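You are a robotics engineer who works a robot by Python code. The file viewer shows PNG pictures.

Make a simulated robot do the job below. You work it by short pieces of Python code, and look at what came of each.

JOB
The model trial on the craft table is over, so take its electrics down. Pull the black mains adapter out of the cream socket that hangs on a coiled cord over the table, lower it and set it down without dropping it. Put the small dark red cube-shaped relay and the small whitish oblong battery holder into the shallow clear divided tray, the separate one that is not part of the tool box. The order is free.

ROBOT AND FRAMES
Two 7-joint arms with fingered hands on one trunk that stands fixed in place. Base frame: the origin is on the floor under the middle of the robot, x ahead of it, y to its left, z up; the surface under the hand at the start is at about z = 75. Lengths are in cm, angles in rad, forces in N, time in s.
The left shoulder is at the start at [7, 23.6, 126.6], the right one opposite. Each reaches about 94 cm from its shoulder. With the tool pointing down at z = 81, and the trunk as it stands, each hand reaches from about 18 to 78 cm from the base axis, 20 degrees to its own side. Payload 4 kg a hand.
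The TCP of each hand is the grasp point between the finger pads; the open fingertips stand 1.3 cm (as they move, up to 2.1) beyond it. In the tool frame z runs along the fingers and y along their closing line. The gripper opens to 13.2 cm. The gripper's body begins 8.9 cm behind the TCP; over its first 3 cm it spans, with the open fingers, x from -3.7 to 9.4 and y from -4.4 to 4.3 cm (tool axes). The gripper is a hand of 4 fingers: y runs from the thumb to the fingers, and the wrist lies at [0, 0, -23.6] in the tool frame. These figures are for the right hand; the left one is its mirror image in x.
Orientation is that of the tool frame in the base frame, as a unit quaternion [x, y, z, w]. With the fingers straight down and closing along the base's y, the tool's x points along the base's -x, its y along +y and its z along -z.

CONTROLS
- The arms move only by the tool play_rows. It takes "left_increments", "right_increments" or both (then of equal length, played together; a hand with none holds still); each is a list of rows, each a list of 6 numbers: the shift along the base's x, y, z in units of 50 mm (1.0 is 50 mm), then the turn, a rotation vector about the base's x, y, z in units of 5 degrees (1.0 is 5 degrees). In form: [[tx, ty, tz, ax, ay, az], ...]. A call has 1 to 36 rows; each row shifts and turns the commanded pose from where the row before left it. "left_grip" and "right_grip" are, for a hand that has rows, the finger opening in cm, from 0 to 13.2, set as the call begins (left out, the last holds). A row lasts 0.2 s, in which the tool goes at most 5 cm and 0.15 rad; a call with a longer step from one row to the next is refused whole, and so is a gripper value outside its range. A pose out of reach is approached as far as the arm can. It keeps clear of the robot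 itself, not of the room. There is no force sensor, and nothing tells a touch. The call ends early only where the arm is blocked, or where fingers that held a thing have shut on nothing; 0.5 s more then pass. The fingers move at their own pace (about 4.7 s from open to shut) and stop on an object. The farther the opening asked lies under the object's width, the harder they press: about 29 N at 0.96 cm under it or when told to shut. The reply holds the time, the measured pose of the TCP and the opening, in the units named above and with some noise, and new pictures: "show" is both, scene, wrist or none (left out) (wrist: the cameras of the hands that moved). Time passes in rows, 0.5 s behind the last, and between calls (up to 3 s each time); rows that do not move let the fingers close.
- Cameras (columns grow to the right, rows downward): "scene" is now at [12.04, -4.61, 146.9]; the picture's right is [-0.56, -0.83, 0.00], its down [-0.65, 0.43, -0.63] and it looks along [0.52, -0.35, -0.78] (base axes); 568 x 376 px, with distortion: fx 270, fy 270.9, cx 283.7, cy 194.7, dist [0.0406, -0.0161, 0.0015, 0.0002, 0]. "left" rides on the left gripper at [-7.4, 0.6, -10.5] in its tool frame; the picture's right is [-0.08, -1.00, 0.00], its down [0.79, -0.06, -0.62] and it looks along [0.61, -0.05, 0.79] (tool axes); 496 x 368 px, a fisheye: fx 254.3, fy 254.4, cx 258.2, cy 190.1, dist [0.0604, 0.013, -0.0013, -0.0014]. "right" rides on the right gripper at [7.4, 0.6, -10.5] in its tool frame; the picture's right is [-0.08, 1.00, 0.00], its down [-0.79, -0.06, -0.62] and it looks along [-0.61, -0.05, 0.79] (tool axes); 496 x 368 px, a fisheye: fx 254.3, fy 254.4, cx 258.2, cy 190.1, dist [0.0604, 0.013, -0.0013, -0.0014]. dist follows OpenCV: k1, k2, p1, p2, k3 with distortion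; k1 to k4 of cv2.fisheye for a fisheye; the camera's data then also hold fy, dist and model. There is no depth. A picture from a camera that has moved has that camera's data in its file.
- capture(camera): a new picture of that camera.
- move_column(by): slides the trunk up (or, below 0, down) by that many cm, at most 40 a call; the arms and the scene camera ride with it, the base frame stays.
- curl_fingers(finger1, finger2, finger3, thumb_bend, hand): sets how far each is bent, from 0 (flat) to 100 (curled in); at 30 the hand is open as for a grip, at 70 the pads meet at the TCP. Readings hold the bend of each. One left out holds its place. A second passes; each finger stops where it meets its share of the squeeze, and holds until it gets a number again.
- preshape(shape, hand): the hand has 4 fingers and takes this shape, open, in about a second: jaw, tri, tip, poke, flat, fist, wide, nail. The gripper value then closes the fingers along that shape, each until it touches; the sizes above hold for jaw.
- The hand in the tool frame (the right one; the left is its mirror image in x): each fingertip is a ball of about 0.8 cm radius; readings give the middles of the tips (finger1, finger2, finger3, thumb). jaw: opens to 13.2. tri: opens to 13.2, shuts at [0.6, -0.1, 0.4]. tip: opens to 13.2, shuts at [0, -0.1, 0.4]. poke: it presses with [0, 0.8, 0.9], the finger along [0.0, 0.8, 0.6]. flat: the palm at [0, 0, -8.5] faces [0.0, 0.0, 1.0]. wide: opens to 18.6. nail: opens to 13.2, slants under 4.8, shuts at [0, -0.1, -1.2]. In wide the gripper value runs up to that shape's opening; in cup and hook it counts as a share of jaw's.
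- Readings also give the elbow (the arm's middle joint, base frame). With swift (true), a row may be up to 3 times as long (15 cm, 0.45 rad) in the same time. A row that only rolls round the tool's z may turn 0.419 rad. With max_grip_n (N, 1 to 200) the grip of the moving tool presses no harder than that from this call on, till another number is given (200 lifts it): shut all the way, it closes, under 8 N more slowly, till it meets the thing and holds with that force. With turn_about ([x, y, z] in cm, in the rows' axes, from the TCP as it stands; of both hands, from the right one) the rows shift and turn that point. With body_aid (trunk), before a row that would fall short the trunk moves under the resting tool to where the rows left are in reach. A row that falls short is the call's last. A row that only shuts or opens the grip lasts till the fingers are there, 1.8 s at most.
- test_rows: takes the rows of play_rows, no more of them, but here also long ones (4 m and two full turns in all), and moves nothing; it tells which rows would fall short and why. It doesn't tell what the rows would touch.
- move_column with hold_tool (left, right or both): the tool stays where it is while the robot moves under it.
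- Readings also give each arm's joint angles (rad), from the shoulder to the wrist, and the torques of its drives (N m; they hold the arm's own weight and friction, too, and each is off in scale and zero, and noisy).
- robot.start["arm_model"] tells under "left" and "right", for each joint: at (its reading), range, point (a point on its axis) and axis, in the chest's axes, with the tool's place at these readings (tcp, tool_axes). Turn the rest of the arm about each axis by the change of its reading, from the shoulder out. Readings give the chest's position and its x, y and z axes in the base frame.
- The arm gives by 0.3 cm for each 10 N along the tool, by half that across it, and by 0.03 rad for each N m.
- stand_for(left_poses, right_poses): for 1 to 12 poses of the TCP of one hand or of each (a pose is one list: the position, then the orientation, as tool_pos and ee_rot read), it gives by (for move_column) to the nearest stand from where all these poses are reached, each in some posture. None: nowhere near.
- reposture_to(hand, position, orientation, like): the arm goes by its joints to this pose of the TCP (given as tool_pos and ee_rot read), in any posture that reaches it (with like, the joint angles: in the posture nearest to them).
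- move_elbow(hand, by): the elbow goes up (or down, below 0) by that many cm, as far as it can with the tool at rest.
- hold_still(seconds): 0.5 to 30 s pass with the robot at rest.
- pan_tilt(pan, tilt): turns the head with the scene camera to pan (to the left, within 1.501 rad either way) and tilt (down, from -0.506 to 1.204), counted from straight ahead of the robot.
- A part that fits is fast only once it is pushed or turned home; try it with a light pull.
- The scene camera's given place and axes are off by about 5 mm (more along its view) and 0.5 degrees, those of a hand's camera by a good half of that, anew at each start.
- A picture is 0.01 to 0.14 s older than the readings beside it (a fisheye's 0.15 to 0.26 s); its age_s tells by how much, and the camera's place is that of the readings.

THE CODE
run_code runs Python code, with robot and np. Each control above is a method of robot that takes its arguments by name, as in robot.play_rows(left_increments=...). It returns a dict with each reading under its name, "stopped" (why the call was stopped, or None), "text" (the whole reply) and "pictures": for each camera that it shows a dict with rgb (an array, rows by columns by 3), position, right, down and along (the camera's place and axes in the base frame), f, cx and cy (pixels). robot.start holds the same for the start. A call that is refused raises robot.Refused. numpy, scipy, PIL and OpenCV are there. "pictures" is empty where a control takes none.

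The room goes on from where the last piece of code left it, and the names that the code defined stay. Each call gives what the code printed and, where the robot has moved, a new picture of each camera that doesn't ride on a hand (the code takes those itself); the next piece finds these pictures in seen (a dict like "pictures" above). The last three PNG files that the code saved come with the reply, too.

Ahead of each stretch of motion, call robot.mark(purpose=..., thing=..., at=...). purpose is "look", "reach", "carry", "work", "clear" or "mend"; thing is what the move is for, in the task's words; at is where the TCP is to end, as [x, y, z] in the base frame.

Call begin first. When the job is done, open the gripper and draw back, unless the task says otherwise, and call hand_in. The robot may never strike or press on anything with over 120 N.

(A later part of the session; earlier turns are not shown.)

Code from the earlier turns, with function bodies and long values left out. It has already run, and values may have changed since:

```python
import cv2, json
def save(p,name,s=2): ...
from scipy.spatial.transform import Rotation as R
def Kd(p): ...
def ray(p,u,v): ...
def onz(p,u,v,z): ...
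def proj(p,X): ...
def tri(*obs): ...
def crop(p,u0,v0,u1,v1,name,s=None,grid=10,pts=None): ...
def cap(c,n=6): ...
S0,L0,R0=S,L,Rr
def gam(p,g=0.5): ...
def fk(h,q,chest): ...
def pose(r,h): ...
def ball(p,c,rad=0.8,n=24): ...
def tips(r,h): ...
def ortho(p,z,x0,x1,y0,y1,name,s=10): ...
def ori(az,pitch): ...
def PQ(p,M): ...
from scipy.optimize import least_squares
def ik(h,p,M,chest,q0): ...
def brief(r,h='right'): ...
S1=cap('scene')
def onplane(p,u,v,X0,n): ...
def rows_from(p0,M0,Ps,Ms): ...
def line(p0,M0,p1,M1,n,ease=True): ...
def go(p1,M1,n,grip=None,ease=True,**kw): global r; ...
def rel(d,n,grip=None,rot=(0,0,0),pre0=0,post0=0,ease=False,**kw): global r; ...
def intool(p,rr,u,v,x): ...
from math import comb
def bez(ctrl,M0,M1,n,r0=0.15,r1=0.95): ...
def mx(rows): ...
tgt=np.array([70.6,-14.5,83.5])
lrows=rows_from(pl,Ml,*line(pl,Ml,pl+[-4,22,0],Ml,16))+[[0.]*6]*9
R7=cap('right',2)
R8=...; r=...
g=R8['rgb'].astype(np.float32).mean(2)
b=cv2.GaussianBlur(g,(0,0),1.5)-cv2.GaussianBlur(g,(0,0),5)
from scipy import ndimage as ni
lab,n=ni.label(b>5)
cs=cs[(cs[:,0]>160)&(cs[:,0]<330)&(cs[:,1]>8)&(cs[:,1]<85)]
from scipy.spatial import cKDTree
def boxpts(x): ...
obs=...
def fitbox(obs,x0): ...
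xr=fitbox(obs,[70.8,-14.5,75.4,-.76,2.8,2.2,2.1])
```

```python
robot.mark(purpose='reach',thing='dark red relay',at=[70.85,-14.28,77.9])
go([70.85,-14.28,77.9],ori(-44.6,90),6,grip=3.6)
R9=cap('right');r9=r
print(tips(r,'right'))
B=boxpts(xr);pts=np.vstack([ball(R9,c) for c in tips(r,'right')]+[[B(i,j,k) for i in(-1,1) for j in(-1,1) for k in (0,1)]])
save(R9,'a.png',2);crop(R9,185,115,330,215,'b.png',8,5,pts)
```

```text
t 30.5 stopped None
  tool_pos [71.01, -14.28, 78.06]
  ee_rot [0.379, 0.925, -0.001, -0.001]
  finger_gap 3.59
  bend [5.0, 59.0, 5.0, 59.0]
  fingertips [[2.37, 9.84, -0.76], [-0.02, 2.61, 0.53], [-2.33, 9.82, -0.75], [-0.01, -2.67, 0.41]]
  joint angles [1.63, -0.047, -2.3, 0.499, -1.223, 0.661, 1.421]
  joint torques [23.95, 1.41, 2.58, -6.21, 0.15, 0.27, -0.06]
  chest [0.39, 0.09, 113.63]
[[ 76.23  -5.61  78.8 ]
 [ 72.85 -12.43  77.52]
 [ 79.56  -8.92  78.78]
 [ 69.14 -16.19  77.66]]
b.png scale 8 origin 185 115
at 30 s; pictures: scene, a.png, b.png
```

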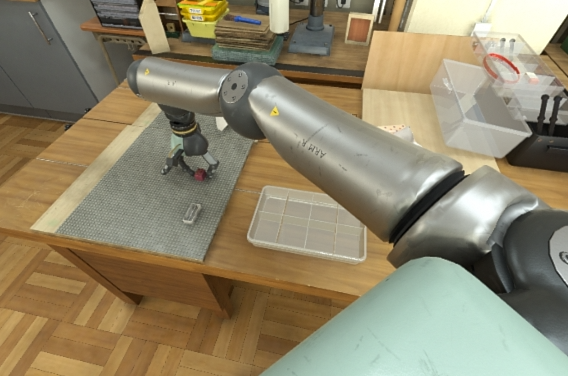

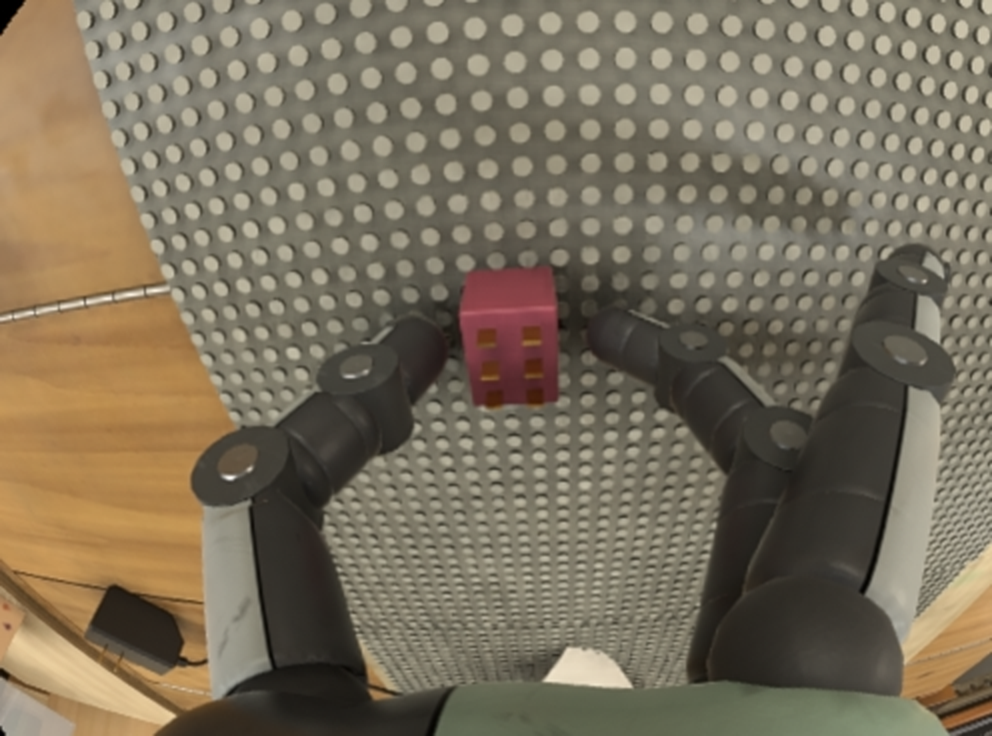

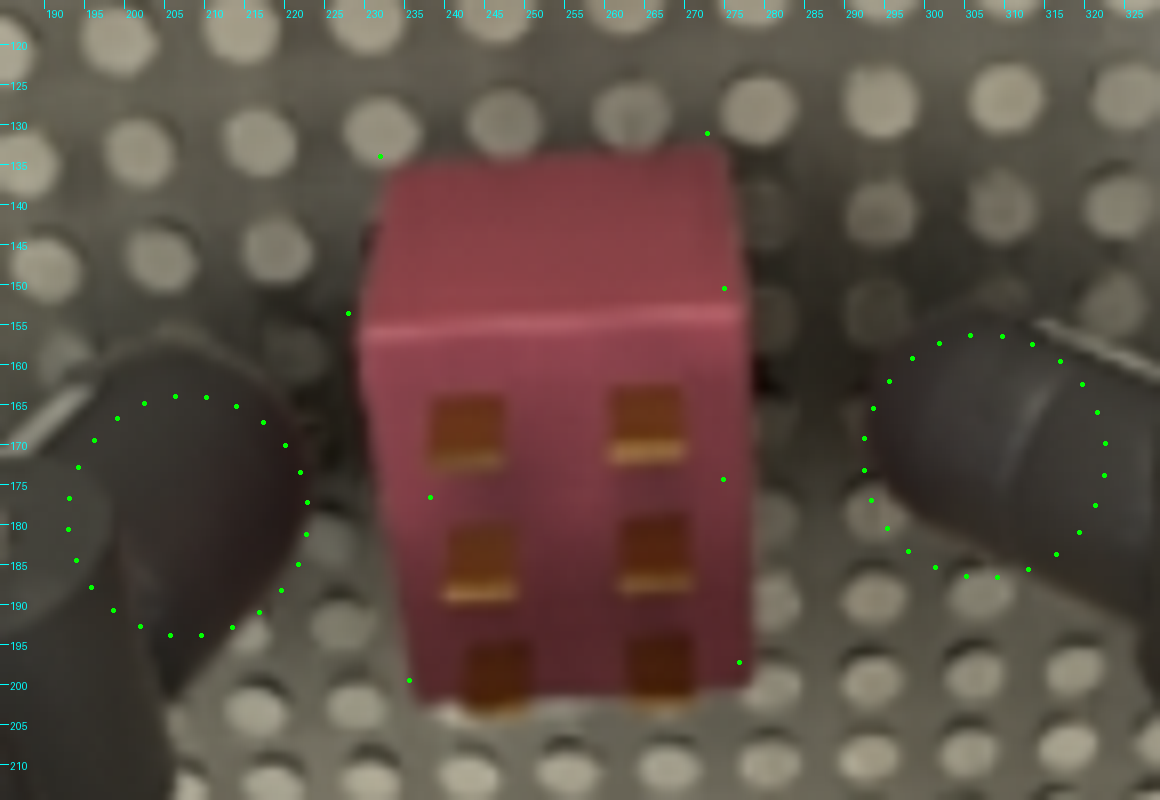

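```python
o9=[(R9,(-1,1,1),(277.7,153.3)),(R9,(-1,-1,1),(229,156.3)),(R9,(1,-1,1),(236.3,203)),(R9,(1,1,1),(278.8,200.3)),(R9,(-1,1,0),(275,132.5)),(R9,(-1,-1,0),(233,135))]
xr=fitbox([o for o in obs if o[0] is R8]+o9,xr)
def studs(p,u0,u1,v0,v1,z,s1=1.5,s2=5):
    g=p['rgb'].astype(np.float32).mean(2);b=cv2.GaussianBlur(g,(0,0),s1)-cv2.GaussianBlur(g,(0,0),s2)
    lab,n=ni.label(b>4);cs=np.array(ni.center_of_mass(b,lab,range(1,n+1)))[:,::-1]
    cs=cs[(cs[:,0]>u0)&(cs[:,0]<u1)&(cs[:,1]>v0)&(cs[:,1]<v1)]
    X=np.array([onz(p,u,v,z) for u,v in cs]);d,_=cKDTree(X).query(X,5);d=d[:,1:];return d[(d>.65)&(d<.99)].mean(),X
for z in [75.6,76,76.3,76.6]: print(z,studs(R8,160,330,8,85,z)[0],studs(R9,130,350,10,115,z,2,7)[0])
print(R8['position'],R9['position'])
```

```text
[ 70.61 -14.06  76.41  -0.79   2.77   2.2    2.21] -45.054356125492845 [ 1.1  0.2  1.   0.2  1.1  0.3  0.9  0.2  1.   0.1  0.5  0.1 -0.8 -0.1
 -0.7 -0.2 -0.7 -0.5 -0.6  0.1 -0.7 -0.2 -0.5 -0. ]
75.6 0.8461725168853667 0.8693919440315306
76 0.8279556704508052 0.8425381388104791
76.3 0.8142930356248843 0.8223977848946911
76.6 0.8006304007989637 0.8022574309789029
[65.69 -8.95 94.18] [66.06 -8.57 88.55]
at 30 s; pictures: none, as the robot has not moved
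```

```python
rel([-0.47,0.26,0.42],1,grip=1.2,post0=6,max_grip_n=12)
R10=cap('right');r10=r
print(tips(r,'right'))
crop(R10,185,105,330,215,'b.png',8,5)
```

```text
t 32.4 stopped None
  tool_pos [70.57, -14.05, 78.38]
  ee_rot [0.379, 0.925, -0.001, -0.001]
  finger_gap 1.98
  bend [18.0, 65.0, 18.0, 64.0]
  fingertips [[2.32, 8.63, 0.08], [0.0, 1.58, 0.49], [-2.37, 8.39, 0.19], [0.03, -1.83, 0.31]]
  joint angles [1.648, -0.01, -2.227, 0.567, -1.248, 0.59, 1.428]
  joint torques [25.29, 1.53, 2.82, -5.69, -0.06, 0.13, -0.05]
  chest [0.42, 0.09, 113.63]
[[ 74.97  -6.27  78.28]
 [ 71.68 -12.92  77.89]
 [ 78.15  -9.74  78.17]
 [ 69.26 -15.33  78.07]]
b.png scale 8 origin 185 105
at 32 s; pictures: scene, b.png
```

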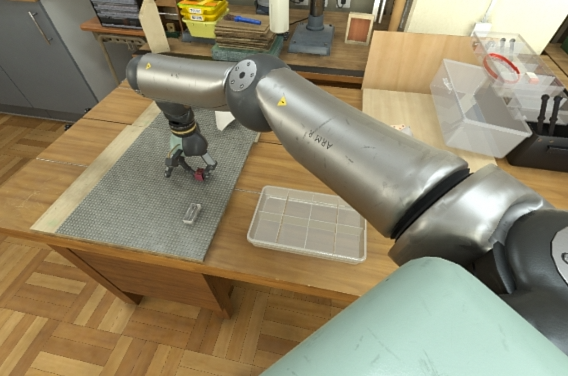

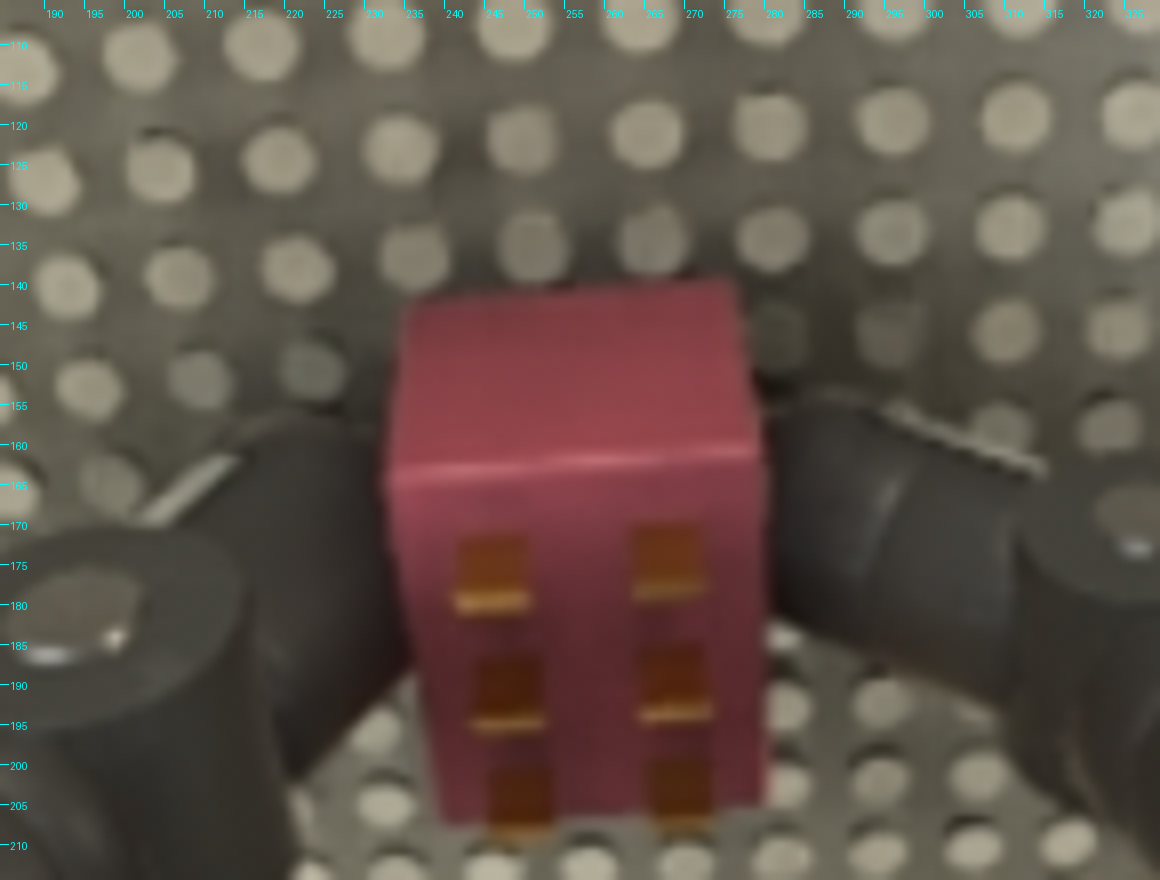

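```python
robot.mark(purpose='carry',thing='dark red relay',at=[44.3,-20.7,77.2])
p0,M0=pose(r,'right');tgt=np.array([44.3,-20.8,83.0])
Ps,Ms=bez([p0,p0+[0,0,8],tgt+[4,1,5],tgt],M0,ori(8,90),15,0.15,0.95)
rows=rows_from(p0,M0,Ps,Ms);print(mx(rows))
tt=robot.test_rows(right_increments=rows)['text'];print(tt)
if 'every row' in tt:
    r=robot.play_rows(right_increments=rows);brief(r)
    R11=cap('right');S11=cap('scene');r11=r
    save(R11,'a.png',3);crop(S11,150,60,400,280,'c.png',4,20)
```

```text
(np.float64(2.824063584237684), np.float64(0.09155039767066005))
every row is in reach
right fingertips at the last pose, as now bent (base frame): [[40.8, -12.4, 82.9], [44.0, -19.0, 82.4], [45.3, -12.0, 82.8], [44.5, -22.4, 82.6]]
t 36.5 stopped None
  tool_pos [44.35, -20.67, 82.94]
  ee_rot [-0.07, 0.998, -0.001, -0.001]
  finger_gap 1.98
  bend [24.0, 65.0, 18.0, 64.0]
  fingertips [[2.34, 7.99, 0.29], [0.0, 1.58, 0.49], [-2.37, 8.39, 0.19], [0.03, -1.83, 0.31]]
  joint angles [2.007, 0.738, -2.098, 2.142, -1.213, 0.148, 1.206]
  joint torques [16.28, -0.9, 7.39, -2.54, -0.03, 0.15, -0.04]
  chest [0.33, 0.04, 113.48]
c.png scale 4 origin 150 60
at 36 s; pictures: scene, a.png, c.png
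```

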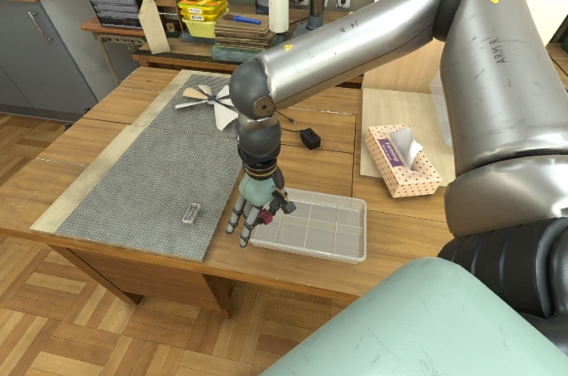

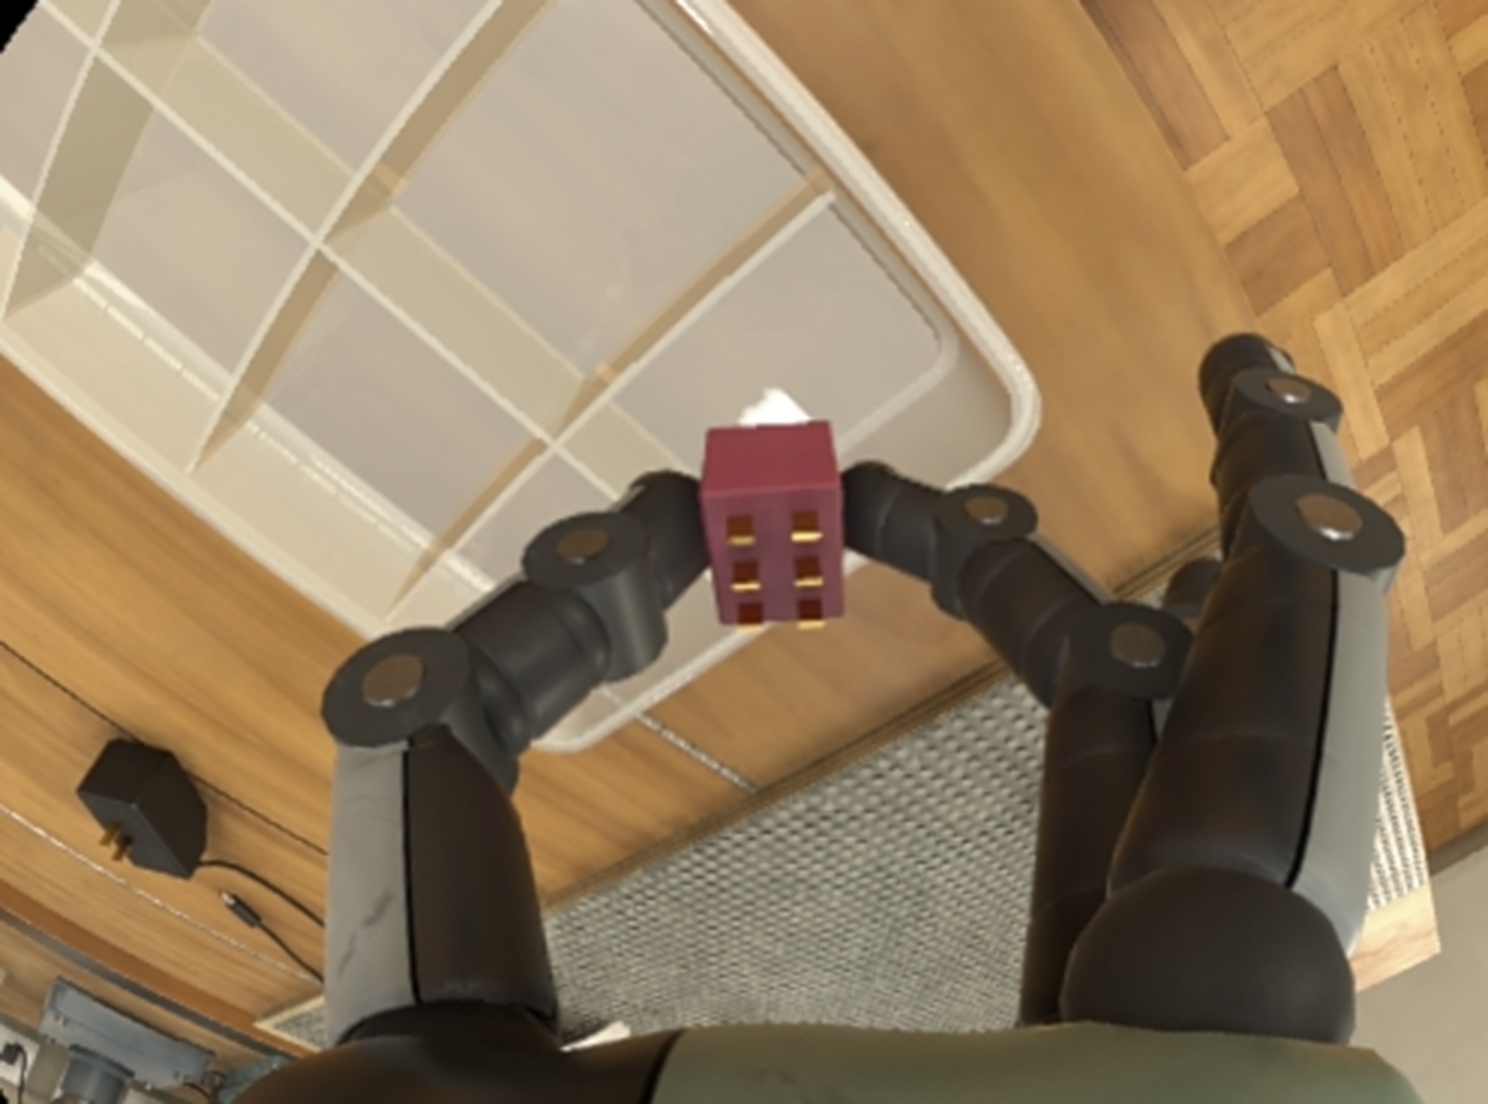

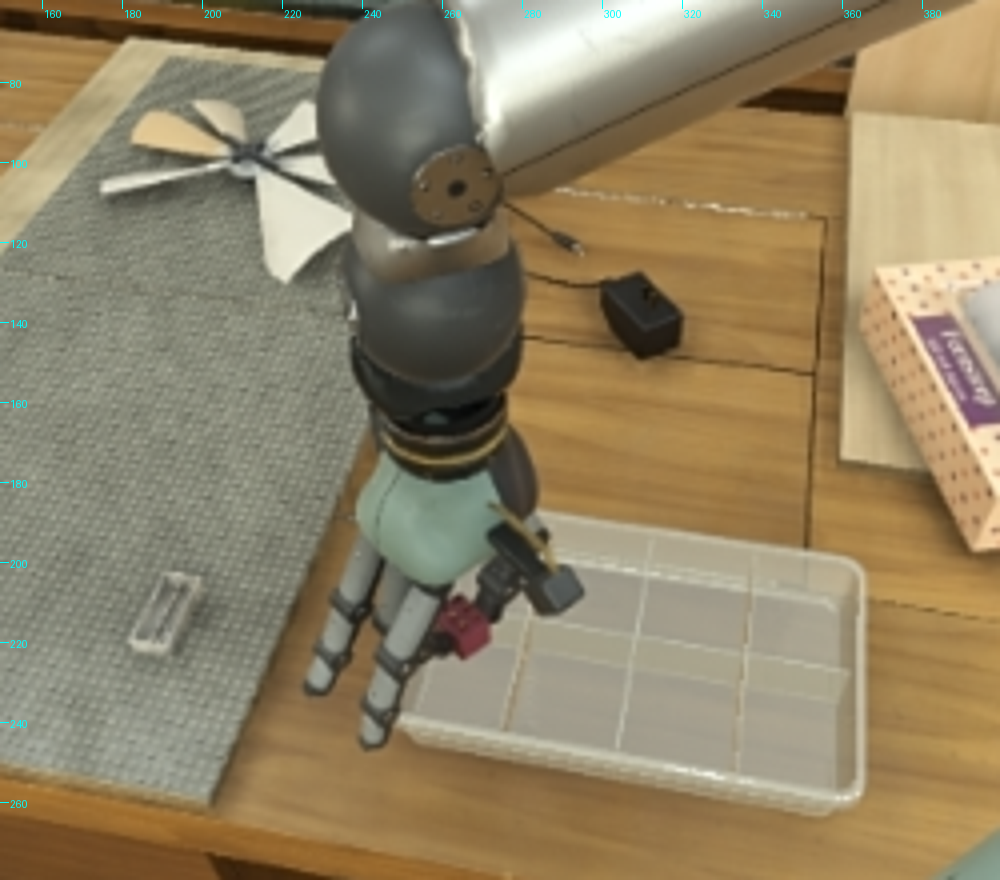

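```python
def q3(x,y): return (x+.5)/3-.5,(y+.5)/3-.5
print('c1',tri((R11,*q3(555,447)),(R0,358,29)),tri((R11,*q3(555,447)),(L0,364.8,116.3)),tri((R11,*q3(555,447)),(L0,364.8,116.3),(R0,358,29),(S0,281.3,240.8)))
print('c2',tri((R11,*q3(318,243)),(R0,334,3)),tri((R11,*q3(318,243)),(L0,376.7,137.3)),tri((R11,*q3(318,243)),(L0,376.7,137.3),(R0,334,3),(S0,305,245)))
print('c3',tri((R11,*q3(97,50)),(L0,388.3,157),(S0,329,249.3)))
U=np.array([1,1,0])/2**.5;V=np.array([1,-1,0])/2**.5
for z in [77.9,78.2,78.5]:
    c=[onz(R11,*q3(*a),z) for a in [(555,447),(318,243),(97,50),(831,198),(388,620),(190,472)]]
    print(z,c[0],[np.array([(x-c[0])@U,(x-c[0])@V]) for x in c[1:]])
ortho(R11,78.2,30,54,-34,-10,'a.png',42)
ortho(R0,78.2,30,54,-34,-10,'b.png',42)
ortho(L0,78.2,30,54,-34,-10,'c.png',42)
```

```text
c1 (array([ 45.45, -25.69,  78.47]), [0.1, 0.1]) (array([ 45.14, -25.36,  79.14]), [0.07, 0.07]) (array([ 45.11, -25.64,  78.45]), [0.4, 0.2, 0.28, 0.47])
c2 (array([ 40.65, -30.54,  78.52]), [0.04, 0.04]) (array([ 40.39, -29.9 ,  79.46]), [0.05, 0.05]) (array([ 40.27, -30.49,  78.42]), [0.36, 0.31, 0.4, 0.48])
c3 (array([ 35.25, -35.37,  78.66]), [0.51, 0.3, 0.39])
77.9 [ 45.86 -25.81  77.9 ] [array([-7.24,  0.02]), array([-14.47,   0.09]), array([-0.02, -8.51]), array([0.03, 8.4 ]), array([-7.17,  8.46])]
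78.2 [ 45.69 -25.72  78.2 ] [array([-7.1 ,  0.02]), array([-14.19,   0.09]), array([-0.02, -8.34]), array([0.03, 8.24]), array([-7.03,  8.3 ])]
78.5 [ 45.53 -25.63  78.5 ] [array([-6.96,  0.02]), array([-13.92,   0.09]), array([-0.02, -8.18]), array([0.03, 8.08]), array([-6.89,  8.14])]
at 36 s; pictures: a.png, b.png, c.png
```

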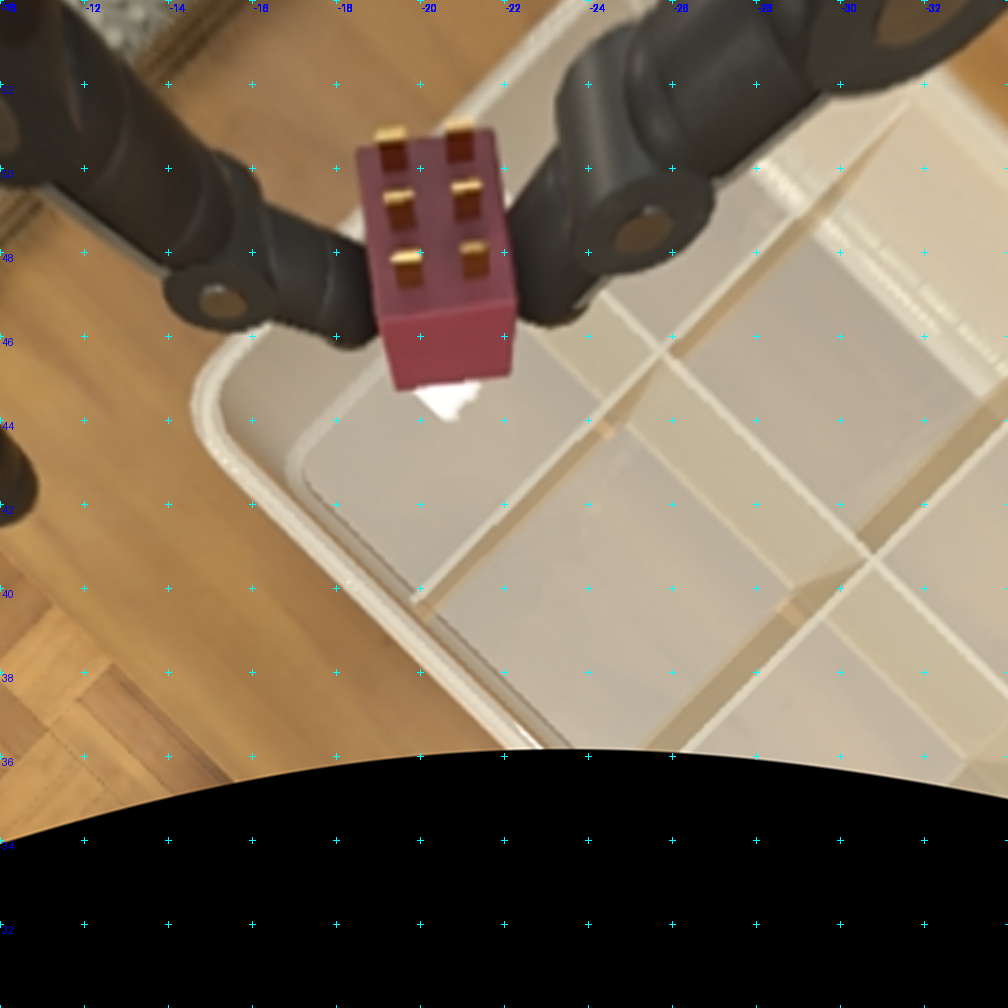

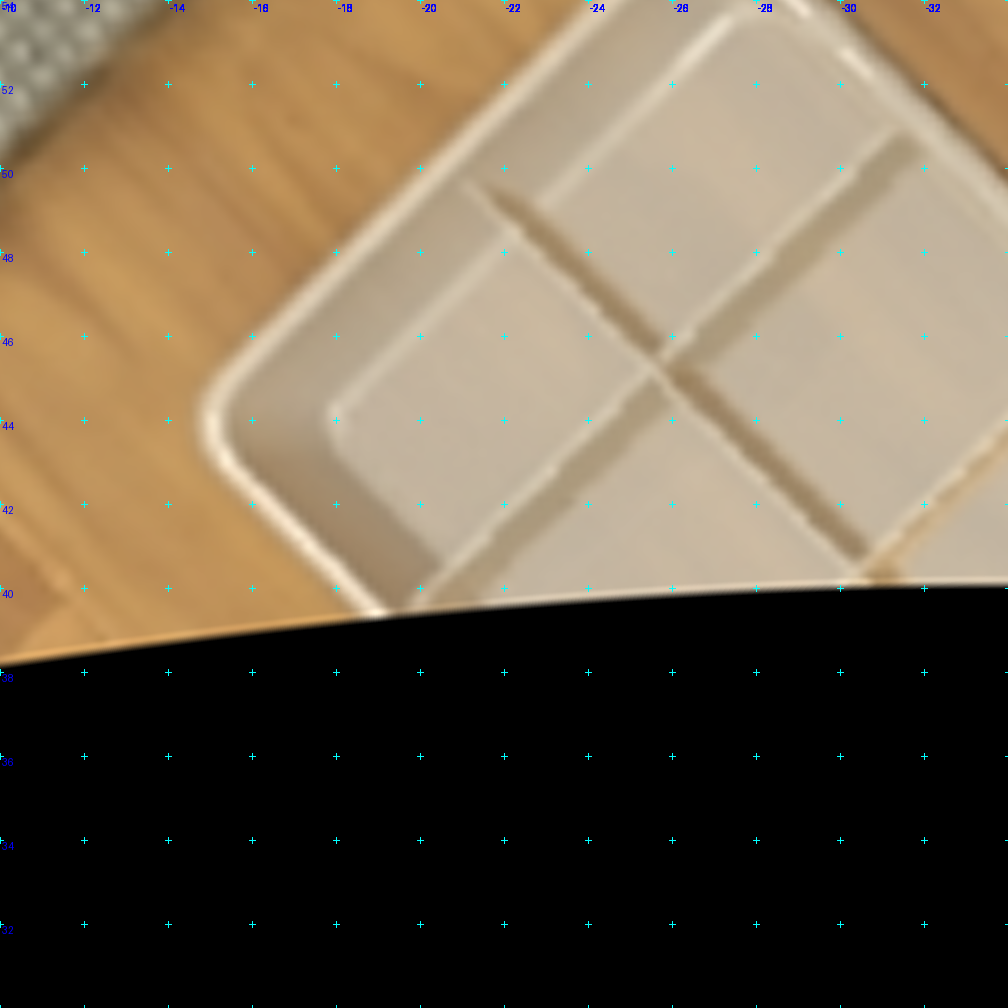

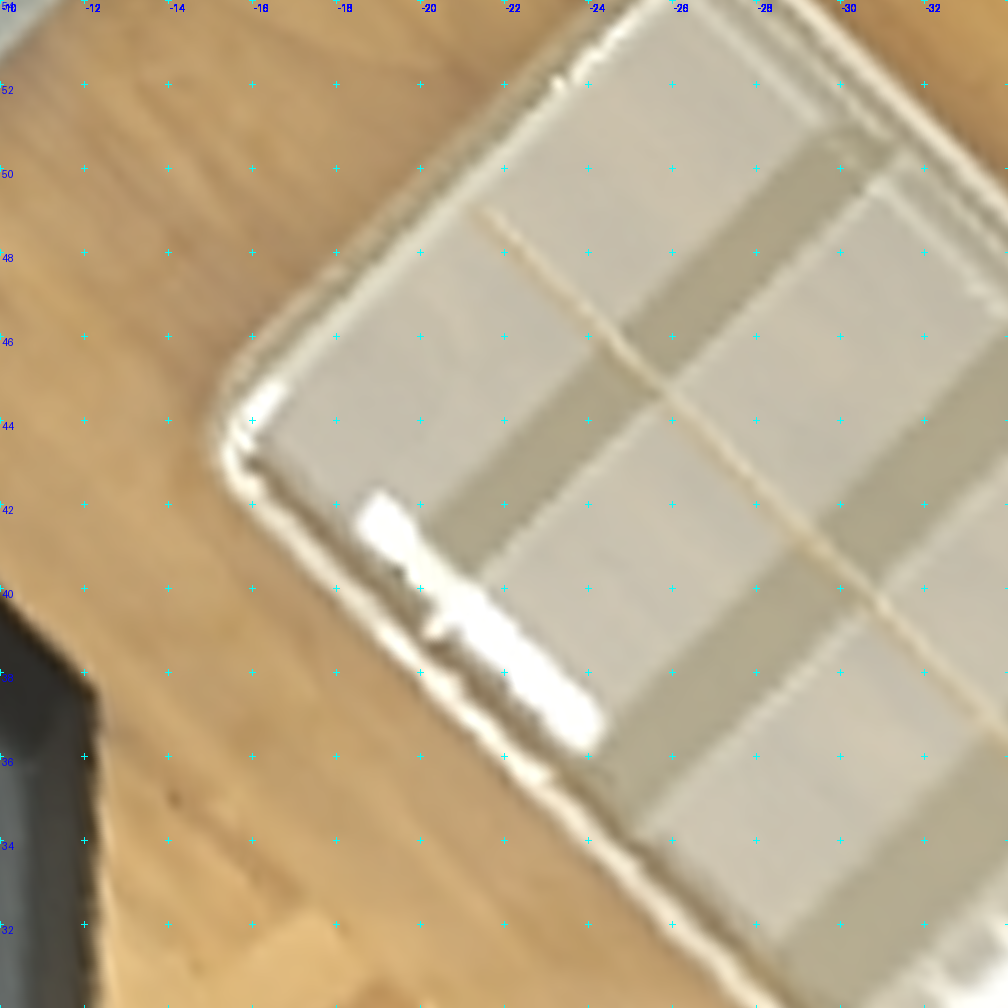

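```python
for nm,a,x in [('thDIP',(580,545),1.0),('thDIP outer',(523,562),1.0),('thDIP inner',(650,538),1.0),('thDIP far inner',(666,625),-1.0),('fDIP',(985,510),.85),('fDIP outer',(1036,518),.85),('fDIP inner',(936,508),.85),('fDIP far inner',(933,590),-.85),('thPIP',(390,680),1.05),('fPIP',(1135,645),.95),('f1DIP',(1290,390),3.15),('f1PIP',(1330,517),3.25)]:
    print(nm,intool(R11,r11,*q3(*a),x))
c1=onz(R11,*q3(555,447),78.5);rc=onz(R11,*q3(1010,412),79.0);print(c1,rc,np.linalg.norm((rc-c1)[:2]))
for z in [75,75.3,75.6]: print(onz(R11,*q3(588,380),z),onz(R11,*q3(385,200),z),onz(R11,*q3(318,243),78.5))
print(tri((R11,*q3(1025,410)),(R0,408,24)))
crop(R11,90,40,230,170,'a.png',8,10)
```

```text
thDIP [ 1.   -2.8  -1.65]
thDIP outer [ 1.   -3.62 -1.98]
thDIP inner [ 1.   -1.74 -1.6 ]
thDIP far inner [-1.   -1.87 -1.29]
fDIP [ 0.85  3.28 -1.22]
fDIP outer [ 0.85  4.01 -1.51]
fDIP inner [ 0.85  2.55 -1.09]
fDIP far inner [-0.85  2.6  -0.99]
thPIP [ 1.05 -4.84 -4.4 ]
fPIP [ 0.95  4.47 -4.42]
f1DIP [ 3.15  7.38 -2.03]
f1PIP [ 3.25  5.9  -5.16]
[ 45.53 -25.63  78.5 ] [ 43.77 -15.6   79.  ] 10.182502390818728
[ 45.4  -25.58  75.  ] [ 40.45 -30.61  75.  ] [ 40.62 -30.57  78.5 ]
[ 45.27 -25.5   75.3 ] [ 40.39 -30.46  75.3 ] [ 40.62 -30.57  78.5 ]
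[ 45.13 -25.43  75.6 ] [ 40.34 -30.3   75.6 ] [ 40.62 -30.57  78.5 ]
(array([ 43.7 , -15.32,  78.83]), [0.12, 0.12])
a.png scale 8 origin 90 40
at 36 s; pictures: a.png
```

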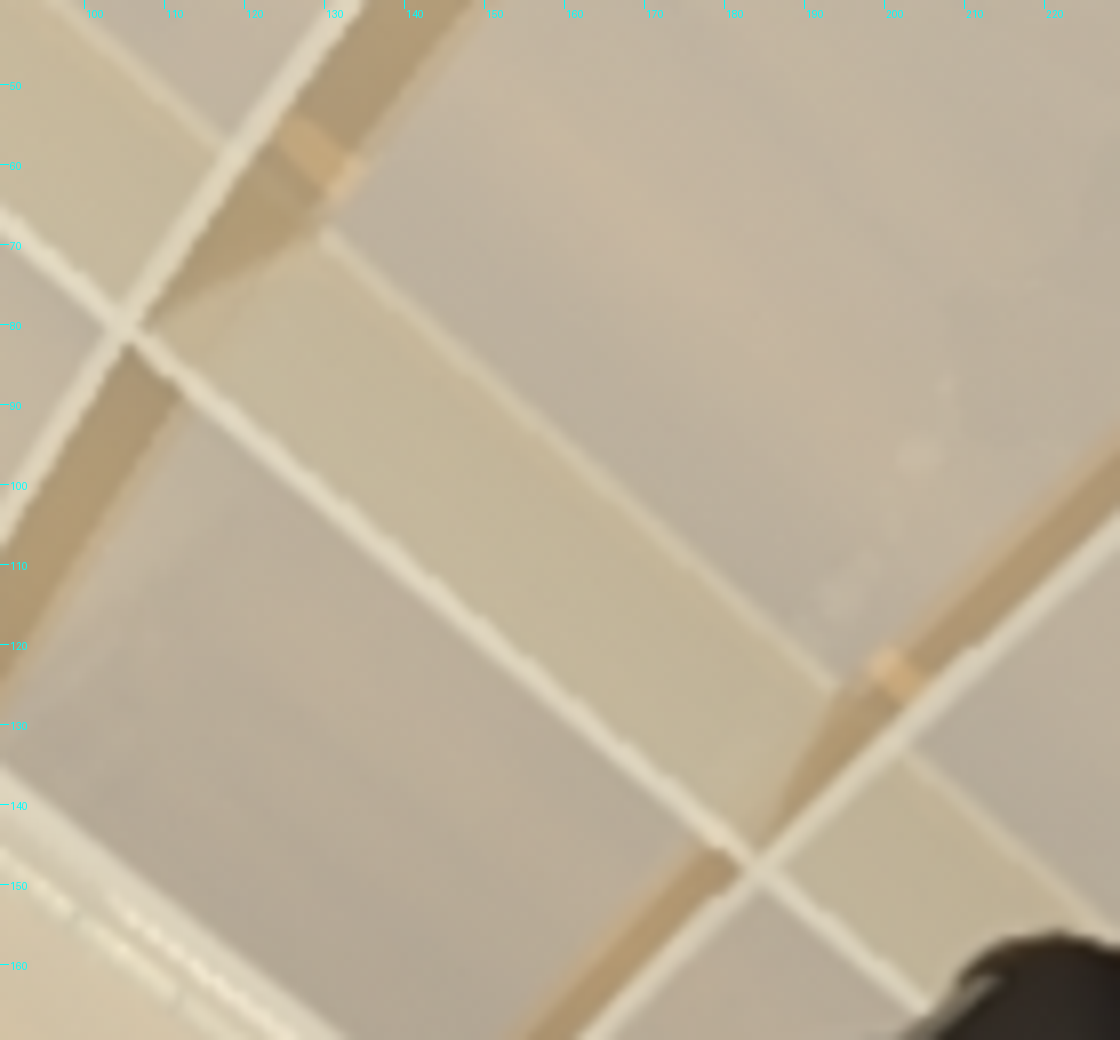

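```python
def descend(tgt,M1,n,k=3,grip=None,**kw):
    global r
    p0,M0=pose(r,'right');tgt=np.array(tgt,float);rv=R.from_matrix(M1@M0.T).as_rotvec();Ps=[];Ms=[]
    for i in range(1,n+1):
        t=i/n;a=min(1,i/k);s=1-(1-t)**1.6
        Ps.append(np.r_[p0[:2]+(tgt[:2]-p0[:2])*a,p0[2]+(tgt[2]-p0[2])*s]);Ms.append(R.from_rotvec(rv*a).as_matrix()@M0)
    if grip is not None: kw['right_grip']=grip
    r=robot.play_rows(right_increments=rows_from(p0,M0,Ps,Ms),**kw);brief(r)
robot.mark(purpose='carry',thing='dark red relay',at=[44.9,-20.4,77.1])
descend([44.89,-20.37,77.12],ori(13,90),10)
R12=cap('right');S12=cap('scene');r12=r
save(R12,'a.png',3);crop(S12,200,160,380,290,'c.png',6,20)
```

```text
t 38.7 stopped None
  tool_pos [44.82, -20.41, 77.13]
  ee_rot [-0.113, 0.994, 0.001, 0.001]
  finger_gap 1.98
  bend [24.0, 65.0, 18.0, 64.0]
  fingertips [[2.34, 7.99, 0.29], [0.0, 1.58, 0.49], [-2.37, 8.39, 0.19], [0.03, -1.83, 0.31]]
  joint angles [1.89, 0.702, -2.162, 2.086, -1.121, 0.024, 1.094]
  joint torques [17.05, 0.39, 7.8, -1.17, 0.07, -0.05, -0.06]
  chest [0.32, 0.02, 113.49]
c.png scale 6 origin 200 160
at 39 s; pictures: scene, a.png, c.png
```

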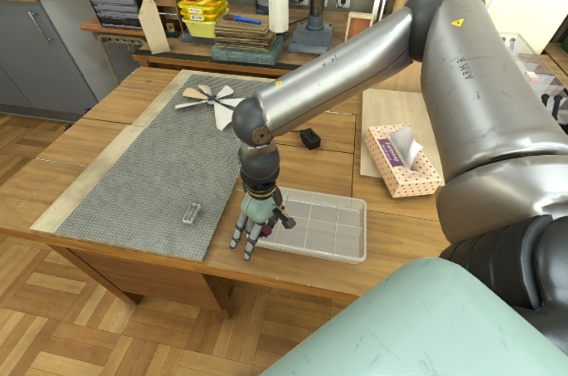

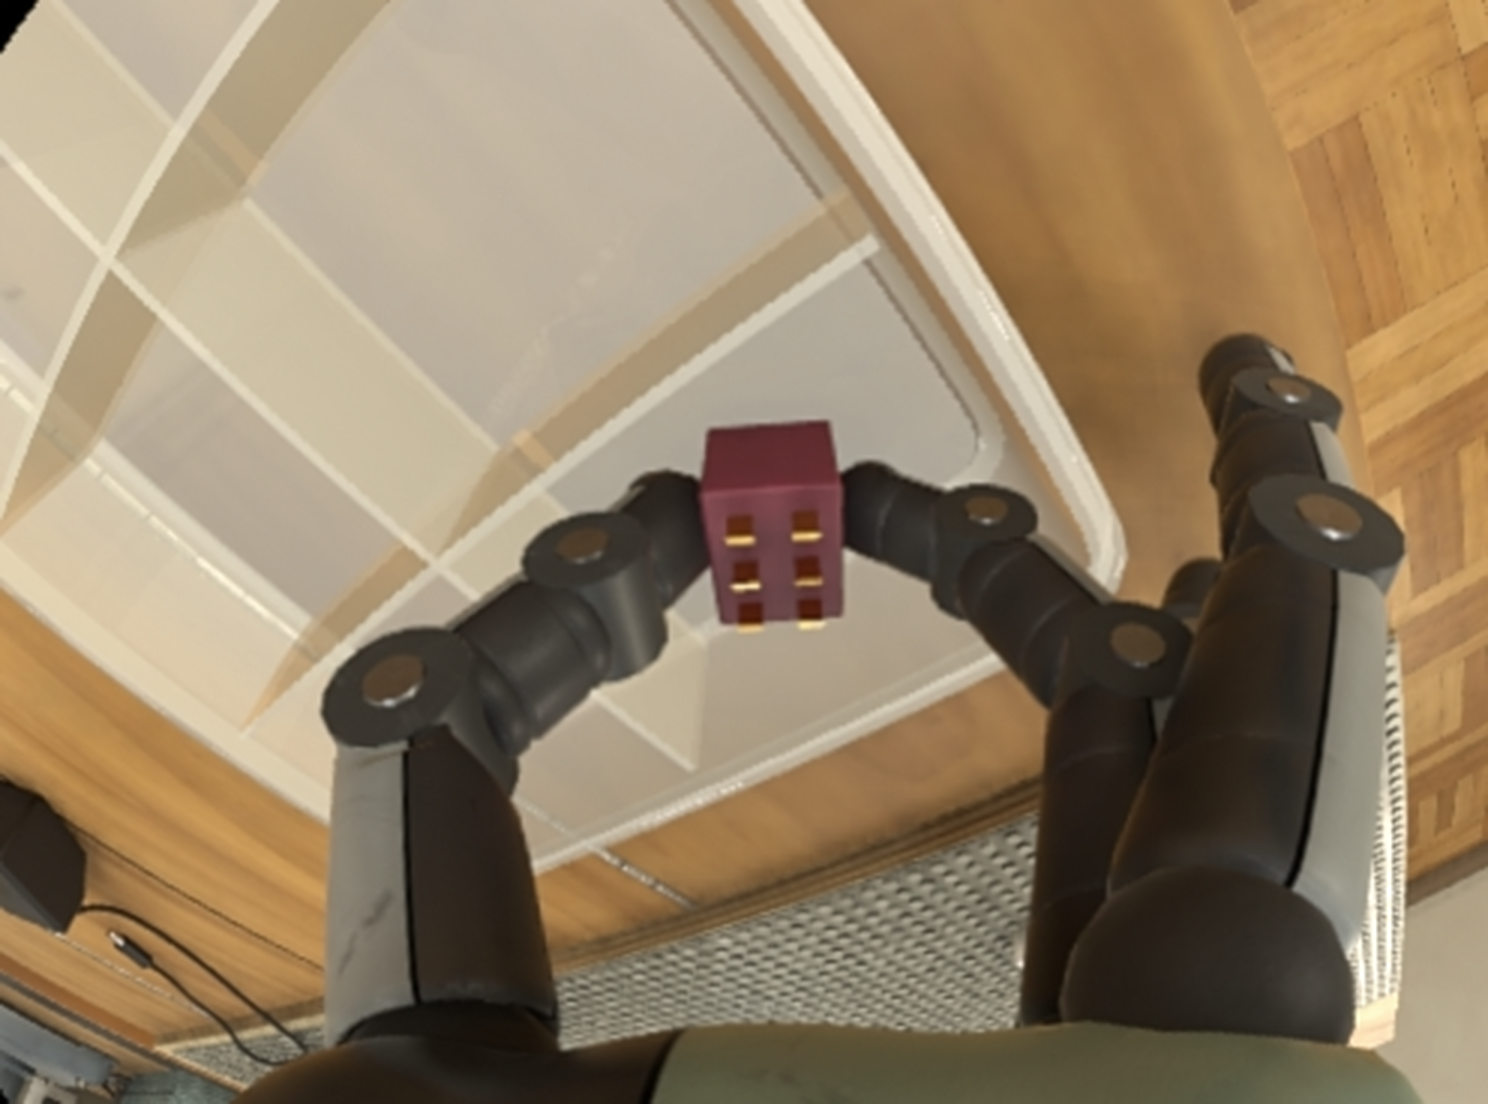

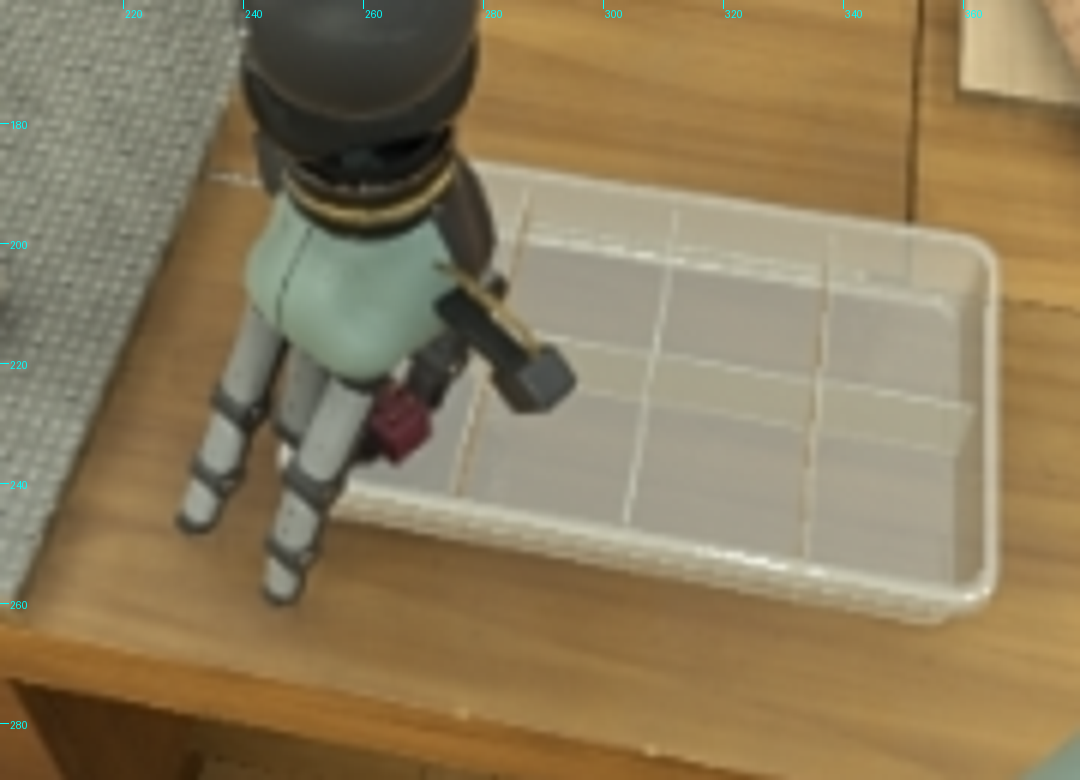

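```python
for nm,a,b in [('c1',(555,447),(434,562)),('c2',(318,243),(107,257)),('d1near',(831,198),(874,243)),('c2 floor',(389,206),(245,198)),('c1 floor',(583,378),(500,450)),('d1near floor',(816,172),(843,192))]:
    print(nm,tri((R11,*q3(*a)),(R12,*q3(*b))))
print('long div end',onz(R12,*q3(695,769),78.5))
for a in [(708,430),(829,421)]: print('relay bottom',intool(R12,r12,*q3(*a),1.38))
for z in [77.3,77.8]:
  for p,l in [(R0,[(432.5,87.5),(437.5,95),(420,110.5),(415.5,103)]),(S1,[(181.3,220),(190.5,221.5),(199,204),(190,202.5)]),(L0,[(279.5,44.5),(302,26.8),(309.8,37),(287.3,54.3)])]:
    print(z,np.mean([onz(p,u,v,z) for u,v in l],0))
print(np.mean([onz(S1,u,v,78.7) for u,v in [(193.2,174.8),(200.4,175.8),(203.7,168.8),(196.9,167.6)]],0))
```

```text
c1 (array([ 45.82, -26.  ,  77.79]), [0.19, 0.19])
c2 (array([ 40.44, -30.56,  78.55]), [0.17, 0.17])
d1near (array([ 40.17, -19.58,  75.62]), [0.08, 0.08])
c2 floor (array([ 40.5 , -30.64,  74.81]), [0.14, 0.14])
c1 floor (array([ 45.87, -26.1 ,  73.74]), [0.09, 0.09])
d1near floor (array([ 40.2 , -19.72,  71.33]), [0.1, 0.1])
long div end [ 49.61 -21.28  78.5 ]
relay bottom [ 1.38 -1.05  1.35]
relay bottom [1.38 1.05 1.37]
77.3 [59.71 -6.95 77.3 ]
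77.3 [58.9  -7.27 77.3 ]
77.3 [59.17 -6.97 77.3 ]
77.8 [59.54 -7.32 77.8 ]
77.8 [58.49 -7.25 77.8 ]
77.8 [59.21 -6.91 77.8 ]
[ 69.6  -14.31  78.7 ]
at 39 s; pictures: none, as the robot has not moved
```

```python
rel([0,0,-0.22],1)
Ra=cap('right',3)
robot.mark(purpose='clear',thing='dark red relay',at=[44.85,-20.4,76.9])
r=robot.play_rows(right_increments=[[0.]*6]*2,right_grip=2.9);brief(r)
R13=cap('right');r13=r
crop(Ra,120,80,390,260,'a.png',4,10);crop(R13,120,80,390,260,'b.png',4,10)
```

```text
t 39.4 stopped None
  tool_pos [44.7, -20.41, 76.79]
  ee_rot [-0.113, 0.994, 0.001, 0.001]
  finger_gap 1.94
  bend [24.0, 65.0, 18.0, 64.0]
  fingertips [[2.34, 7.99, 0.29], [0.0, 1.58, 0.49], [-2.37, 8.39, 0.19], [0.03, -1.83, 0.31]]
  joint angles [1.885, 0.7, -2.162, 2.08, -1.117, 0.021, 1.091]
  joint torques [16.22, 0.09, 6.89, -1.52, 0.01, -0.05, -0.13]
  chest [0.32, 0.04, 113.49]
t 41.1 stopped None
  tool_pos [44.68, -20.42, 76.84]
  ee_rot [-0.11, 0.994, 0.0, 0.001]
  finger_gap 2.87
  bend [20.0, 64.0, 17.0, 61.0]
  fingertips [[2.26, 8.36, 0.07], [-0.01, 1.87, 0.41], [-2.23, 8.64, 0.01], [-0.07, -2.28, 0.2]]
  joint angles [1.885, 0.7, -2.162, 2.082, -1.119, 0.021, 1.094]
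  joint torques [16.6, 0.0, 6.94, -1.8, -0.07, -0.03, -0.16]
  chest [0.3, 0.04, 113.49]
a.png scale 4 origin 120 80
b.png scale 4 origin 120 80
at 41 s; pictures: scene, a.png, b.png
```

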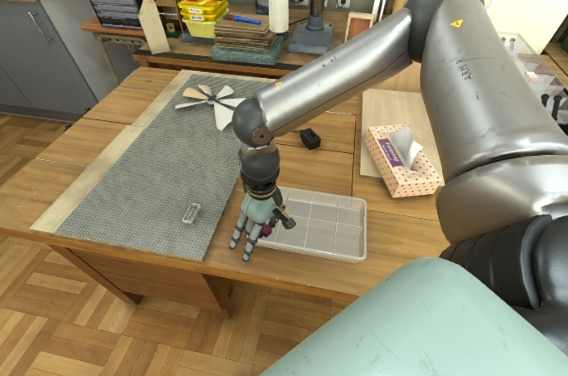

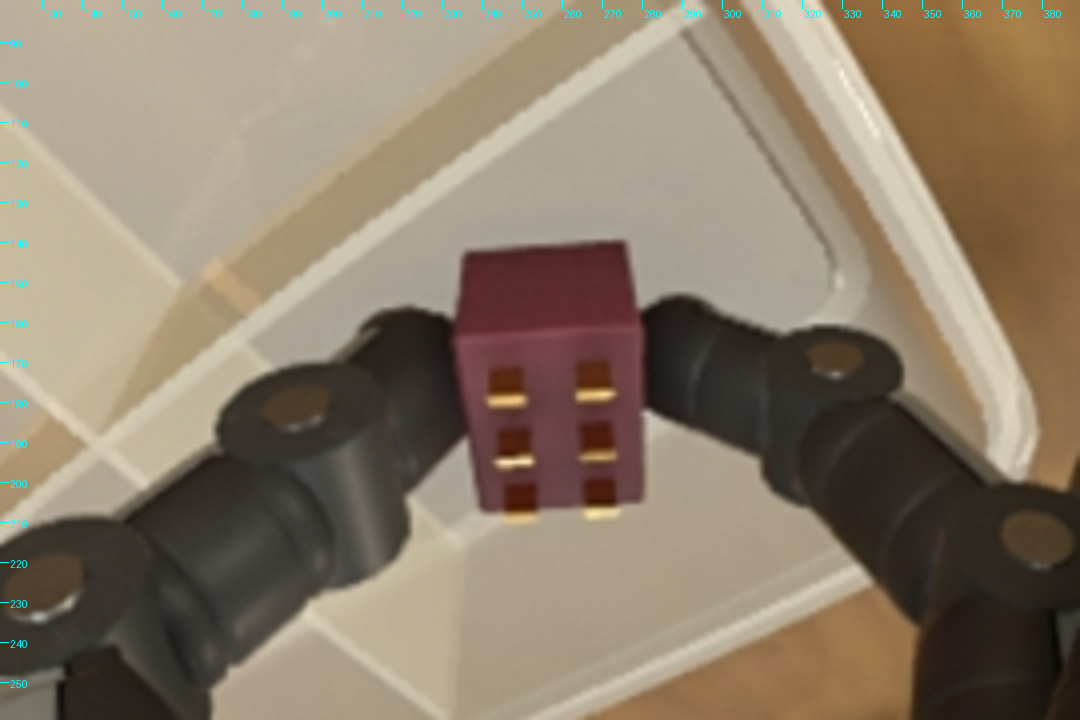

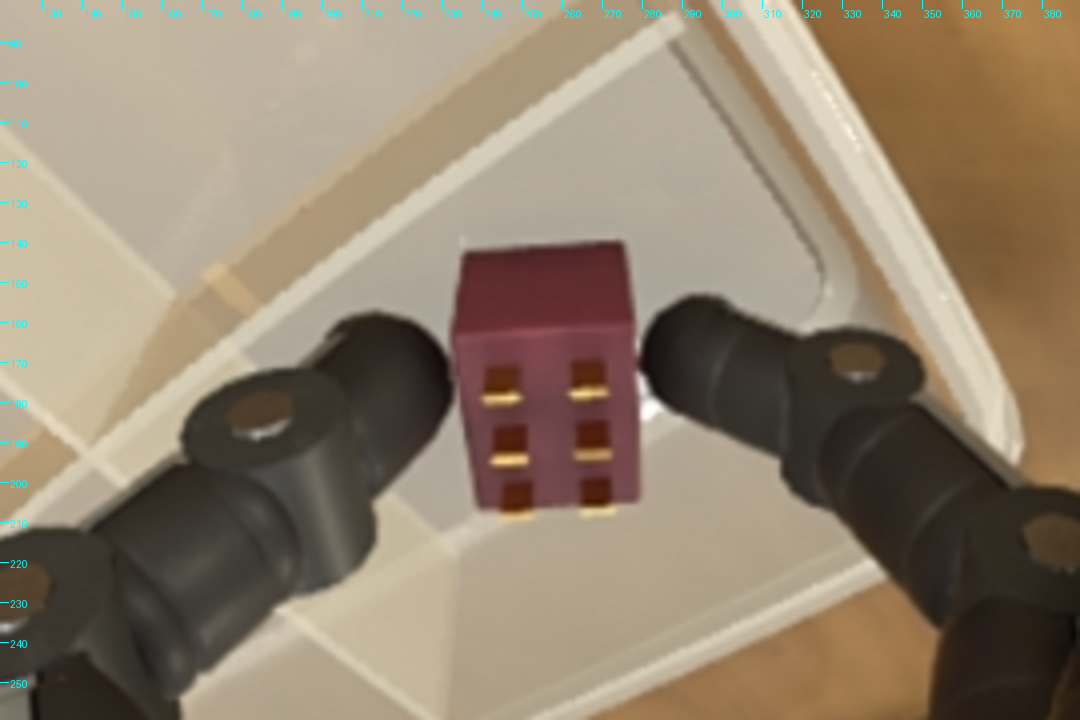

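```python
robot.mark(purpose='reach',thing='whitish battery holder',at=[59.5,-7.0,78.1])
p0,M0=pose(r,'right');tgt=np.array([59.5,-6.95,82.5])
up=[p0+[0,0,z] for z in (0.5,1.5,3.0)];p1=p0+[0,0,4.8]
ctrl=np.array([p1,p1+[0,0,4.5],tgt+[-3,-3,4],tgt]);u=np.linspace(0,1,300)
Bz=sum(comb(3,i)*np.outer(u**i*(1-u)**(3-i),ctrl[i]) for i in range(4));s=np.r_[0,np.cumsum(np.linalg.norm(np.diff(Bz,axis=0),axis=1))];s/=s[-1]
w=np.cumsum([2,2.3,2.6,2.8,2.8,2.8,2.6,2.3,1.8,1.2,0.6]);w/=w[-1]
rv=R.from_matrix(ori(-45,90)@M0.T).as_rotvec()
Ps=up+[p1]+[np.array([np.interp(x,s,Bz[:,j]) for j in range(3)]) for x in w];Ms=[M0]*4+[R.from_rotvec(rv*x).as_matrix()@M0 for x in w]
rows=rows_from(p0,M0,Ps,Ms);print(mx(rows))
tt=robot.test_rows(right_increments=rows)['text'];print(tt)
if 'every row' in tt:
    r=robot.play_rows(right_increments=rows);brief(r)
    R14=cap('right');S14=cap('scene');r14=r
    save(R14,'a.png',2);crop(R14,215,75,310,185,'b.png',10,5);crop(S14,150,130,400,280,'c.png',5,20)
```

```text
(np.float64(2.590694641594609), np.float64(0.11833306249422605))
every row is in reach
right fingertips at the last pose, as now bent (base frame): [[63.9, 0.7, 82.5], [60.9, -5.5, 82.2], [67.3, -2.4, 82.5], [58.0, -8.4, 82.3]]
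t 44.6 stopped None
  tool_pos [59.73, -6.68, 82.64]
  ee_rot [0.382, 0.924, 0.001, 0.002]
  finger_gap 2.85
  bend [1.0, 61.0, 3.0, 61.0]
  fingertips [[2.39, 10.13, -1.2], [-0.04, 2.2, 0.47], [-2.34, 10.05, -1.0], [0.02, -2.28, 0.42]]
  joint angles [1.817, 0.208, -1.983, 1.353, -1.264, 0.304, 1.93]
  joint torques [21.93, 2.83, 7.55, -3.61, -0.08, 0.01, -0.12]
  chest [0.51, 0.11, 113.67]
b.png scale 10 origin 215 75
c.png scale 5 origin 150 130
at 45 s; pictures: scene, a.png, b.png, c.png
```

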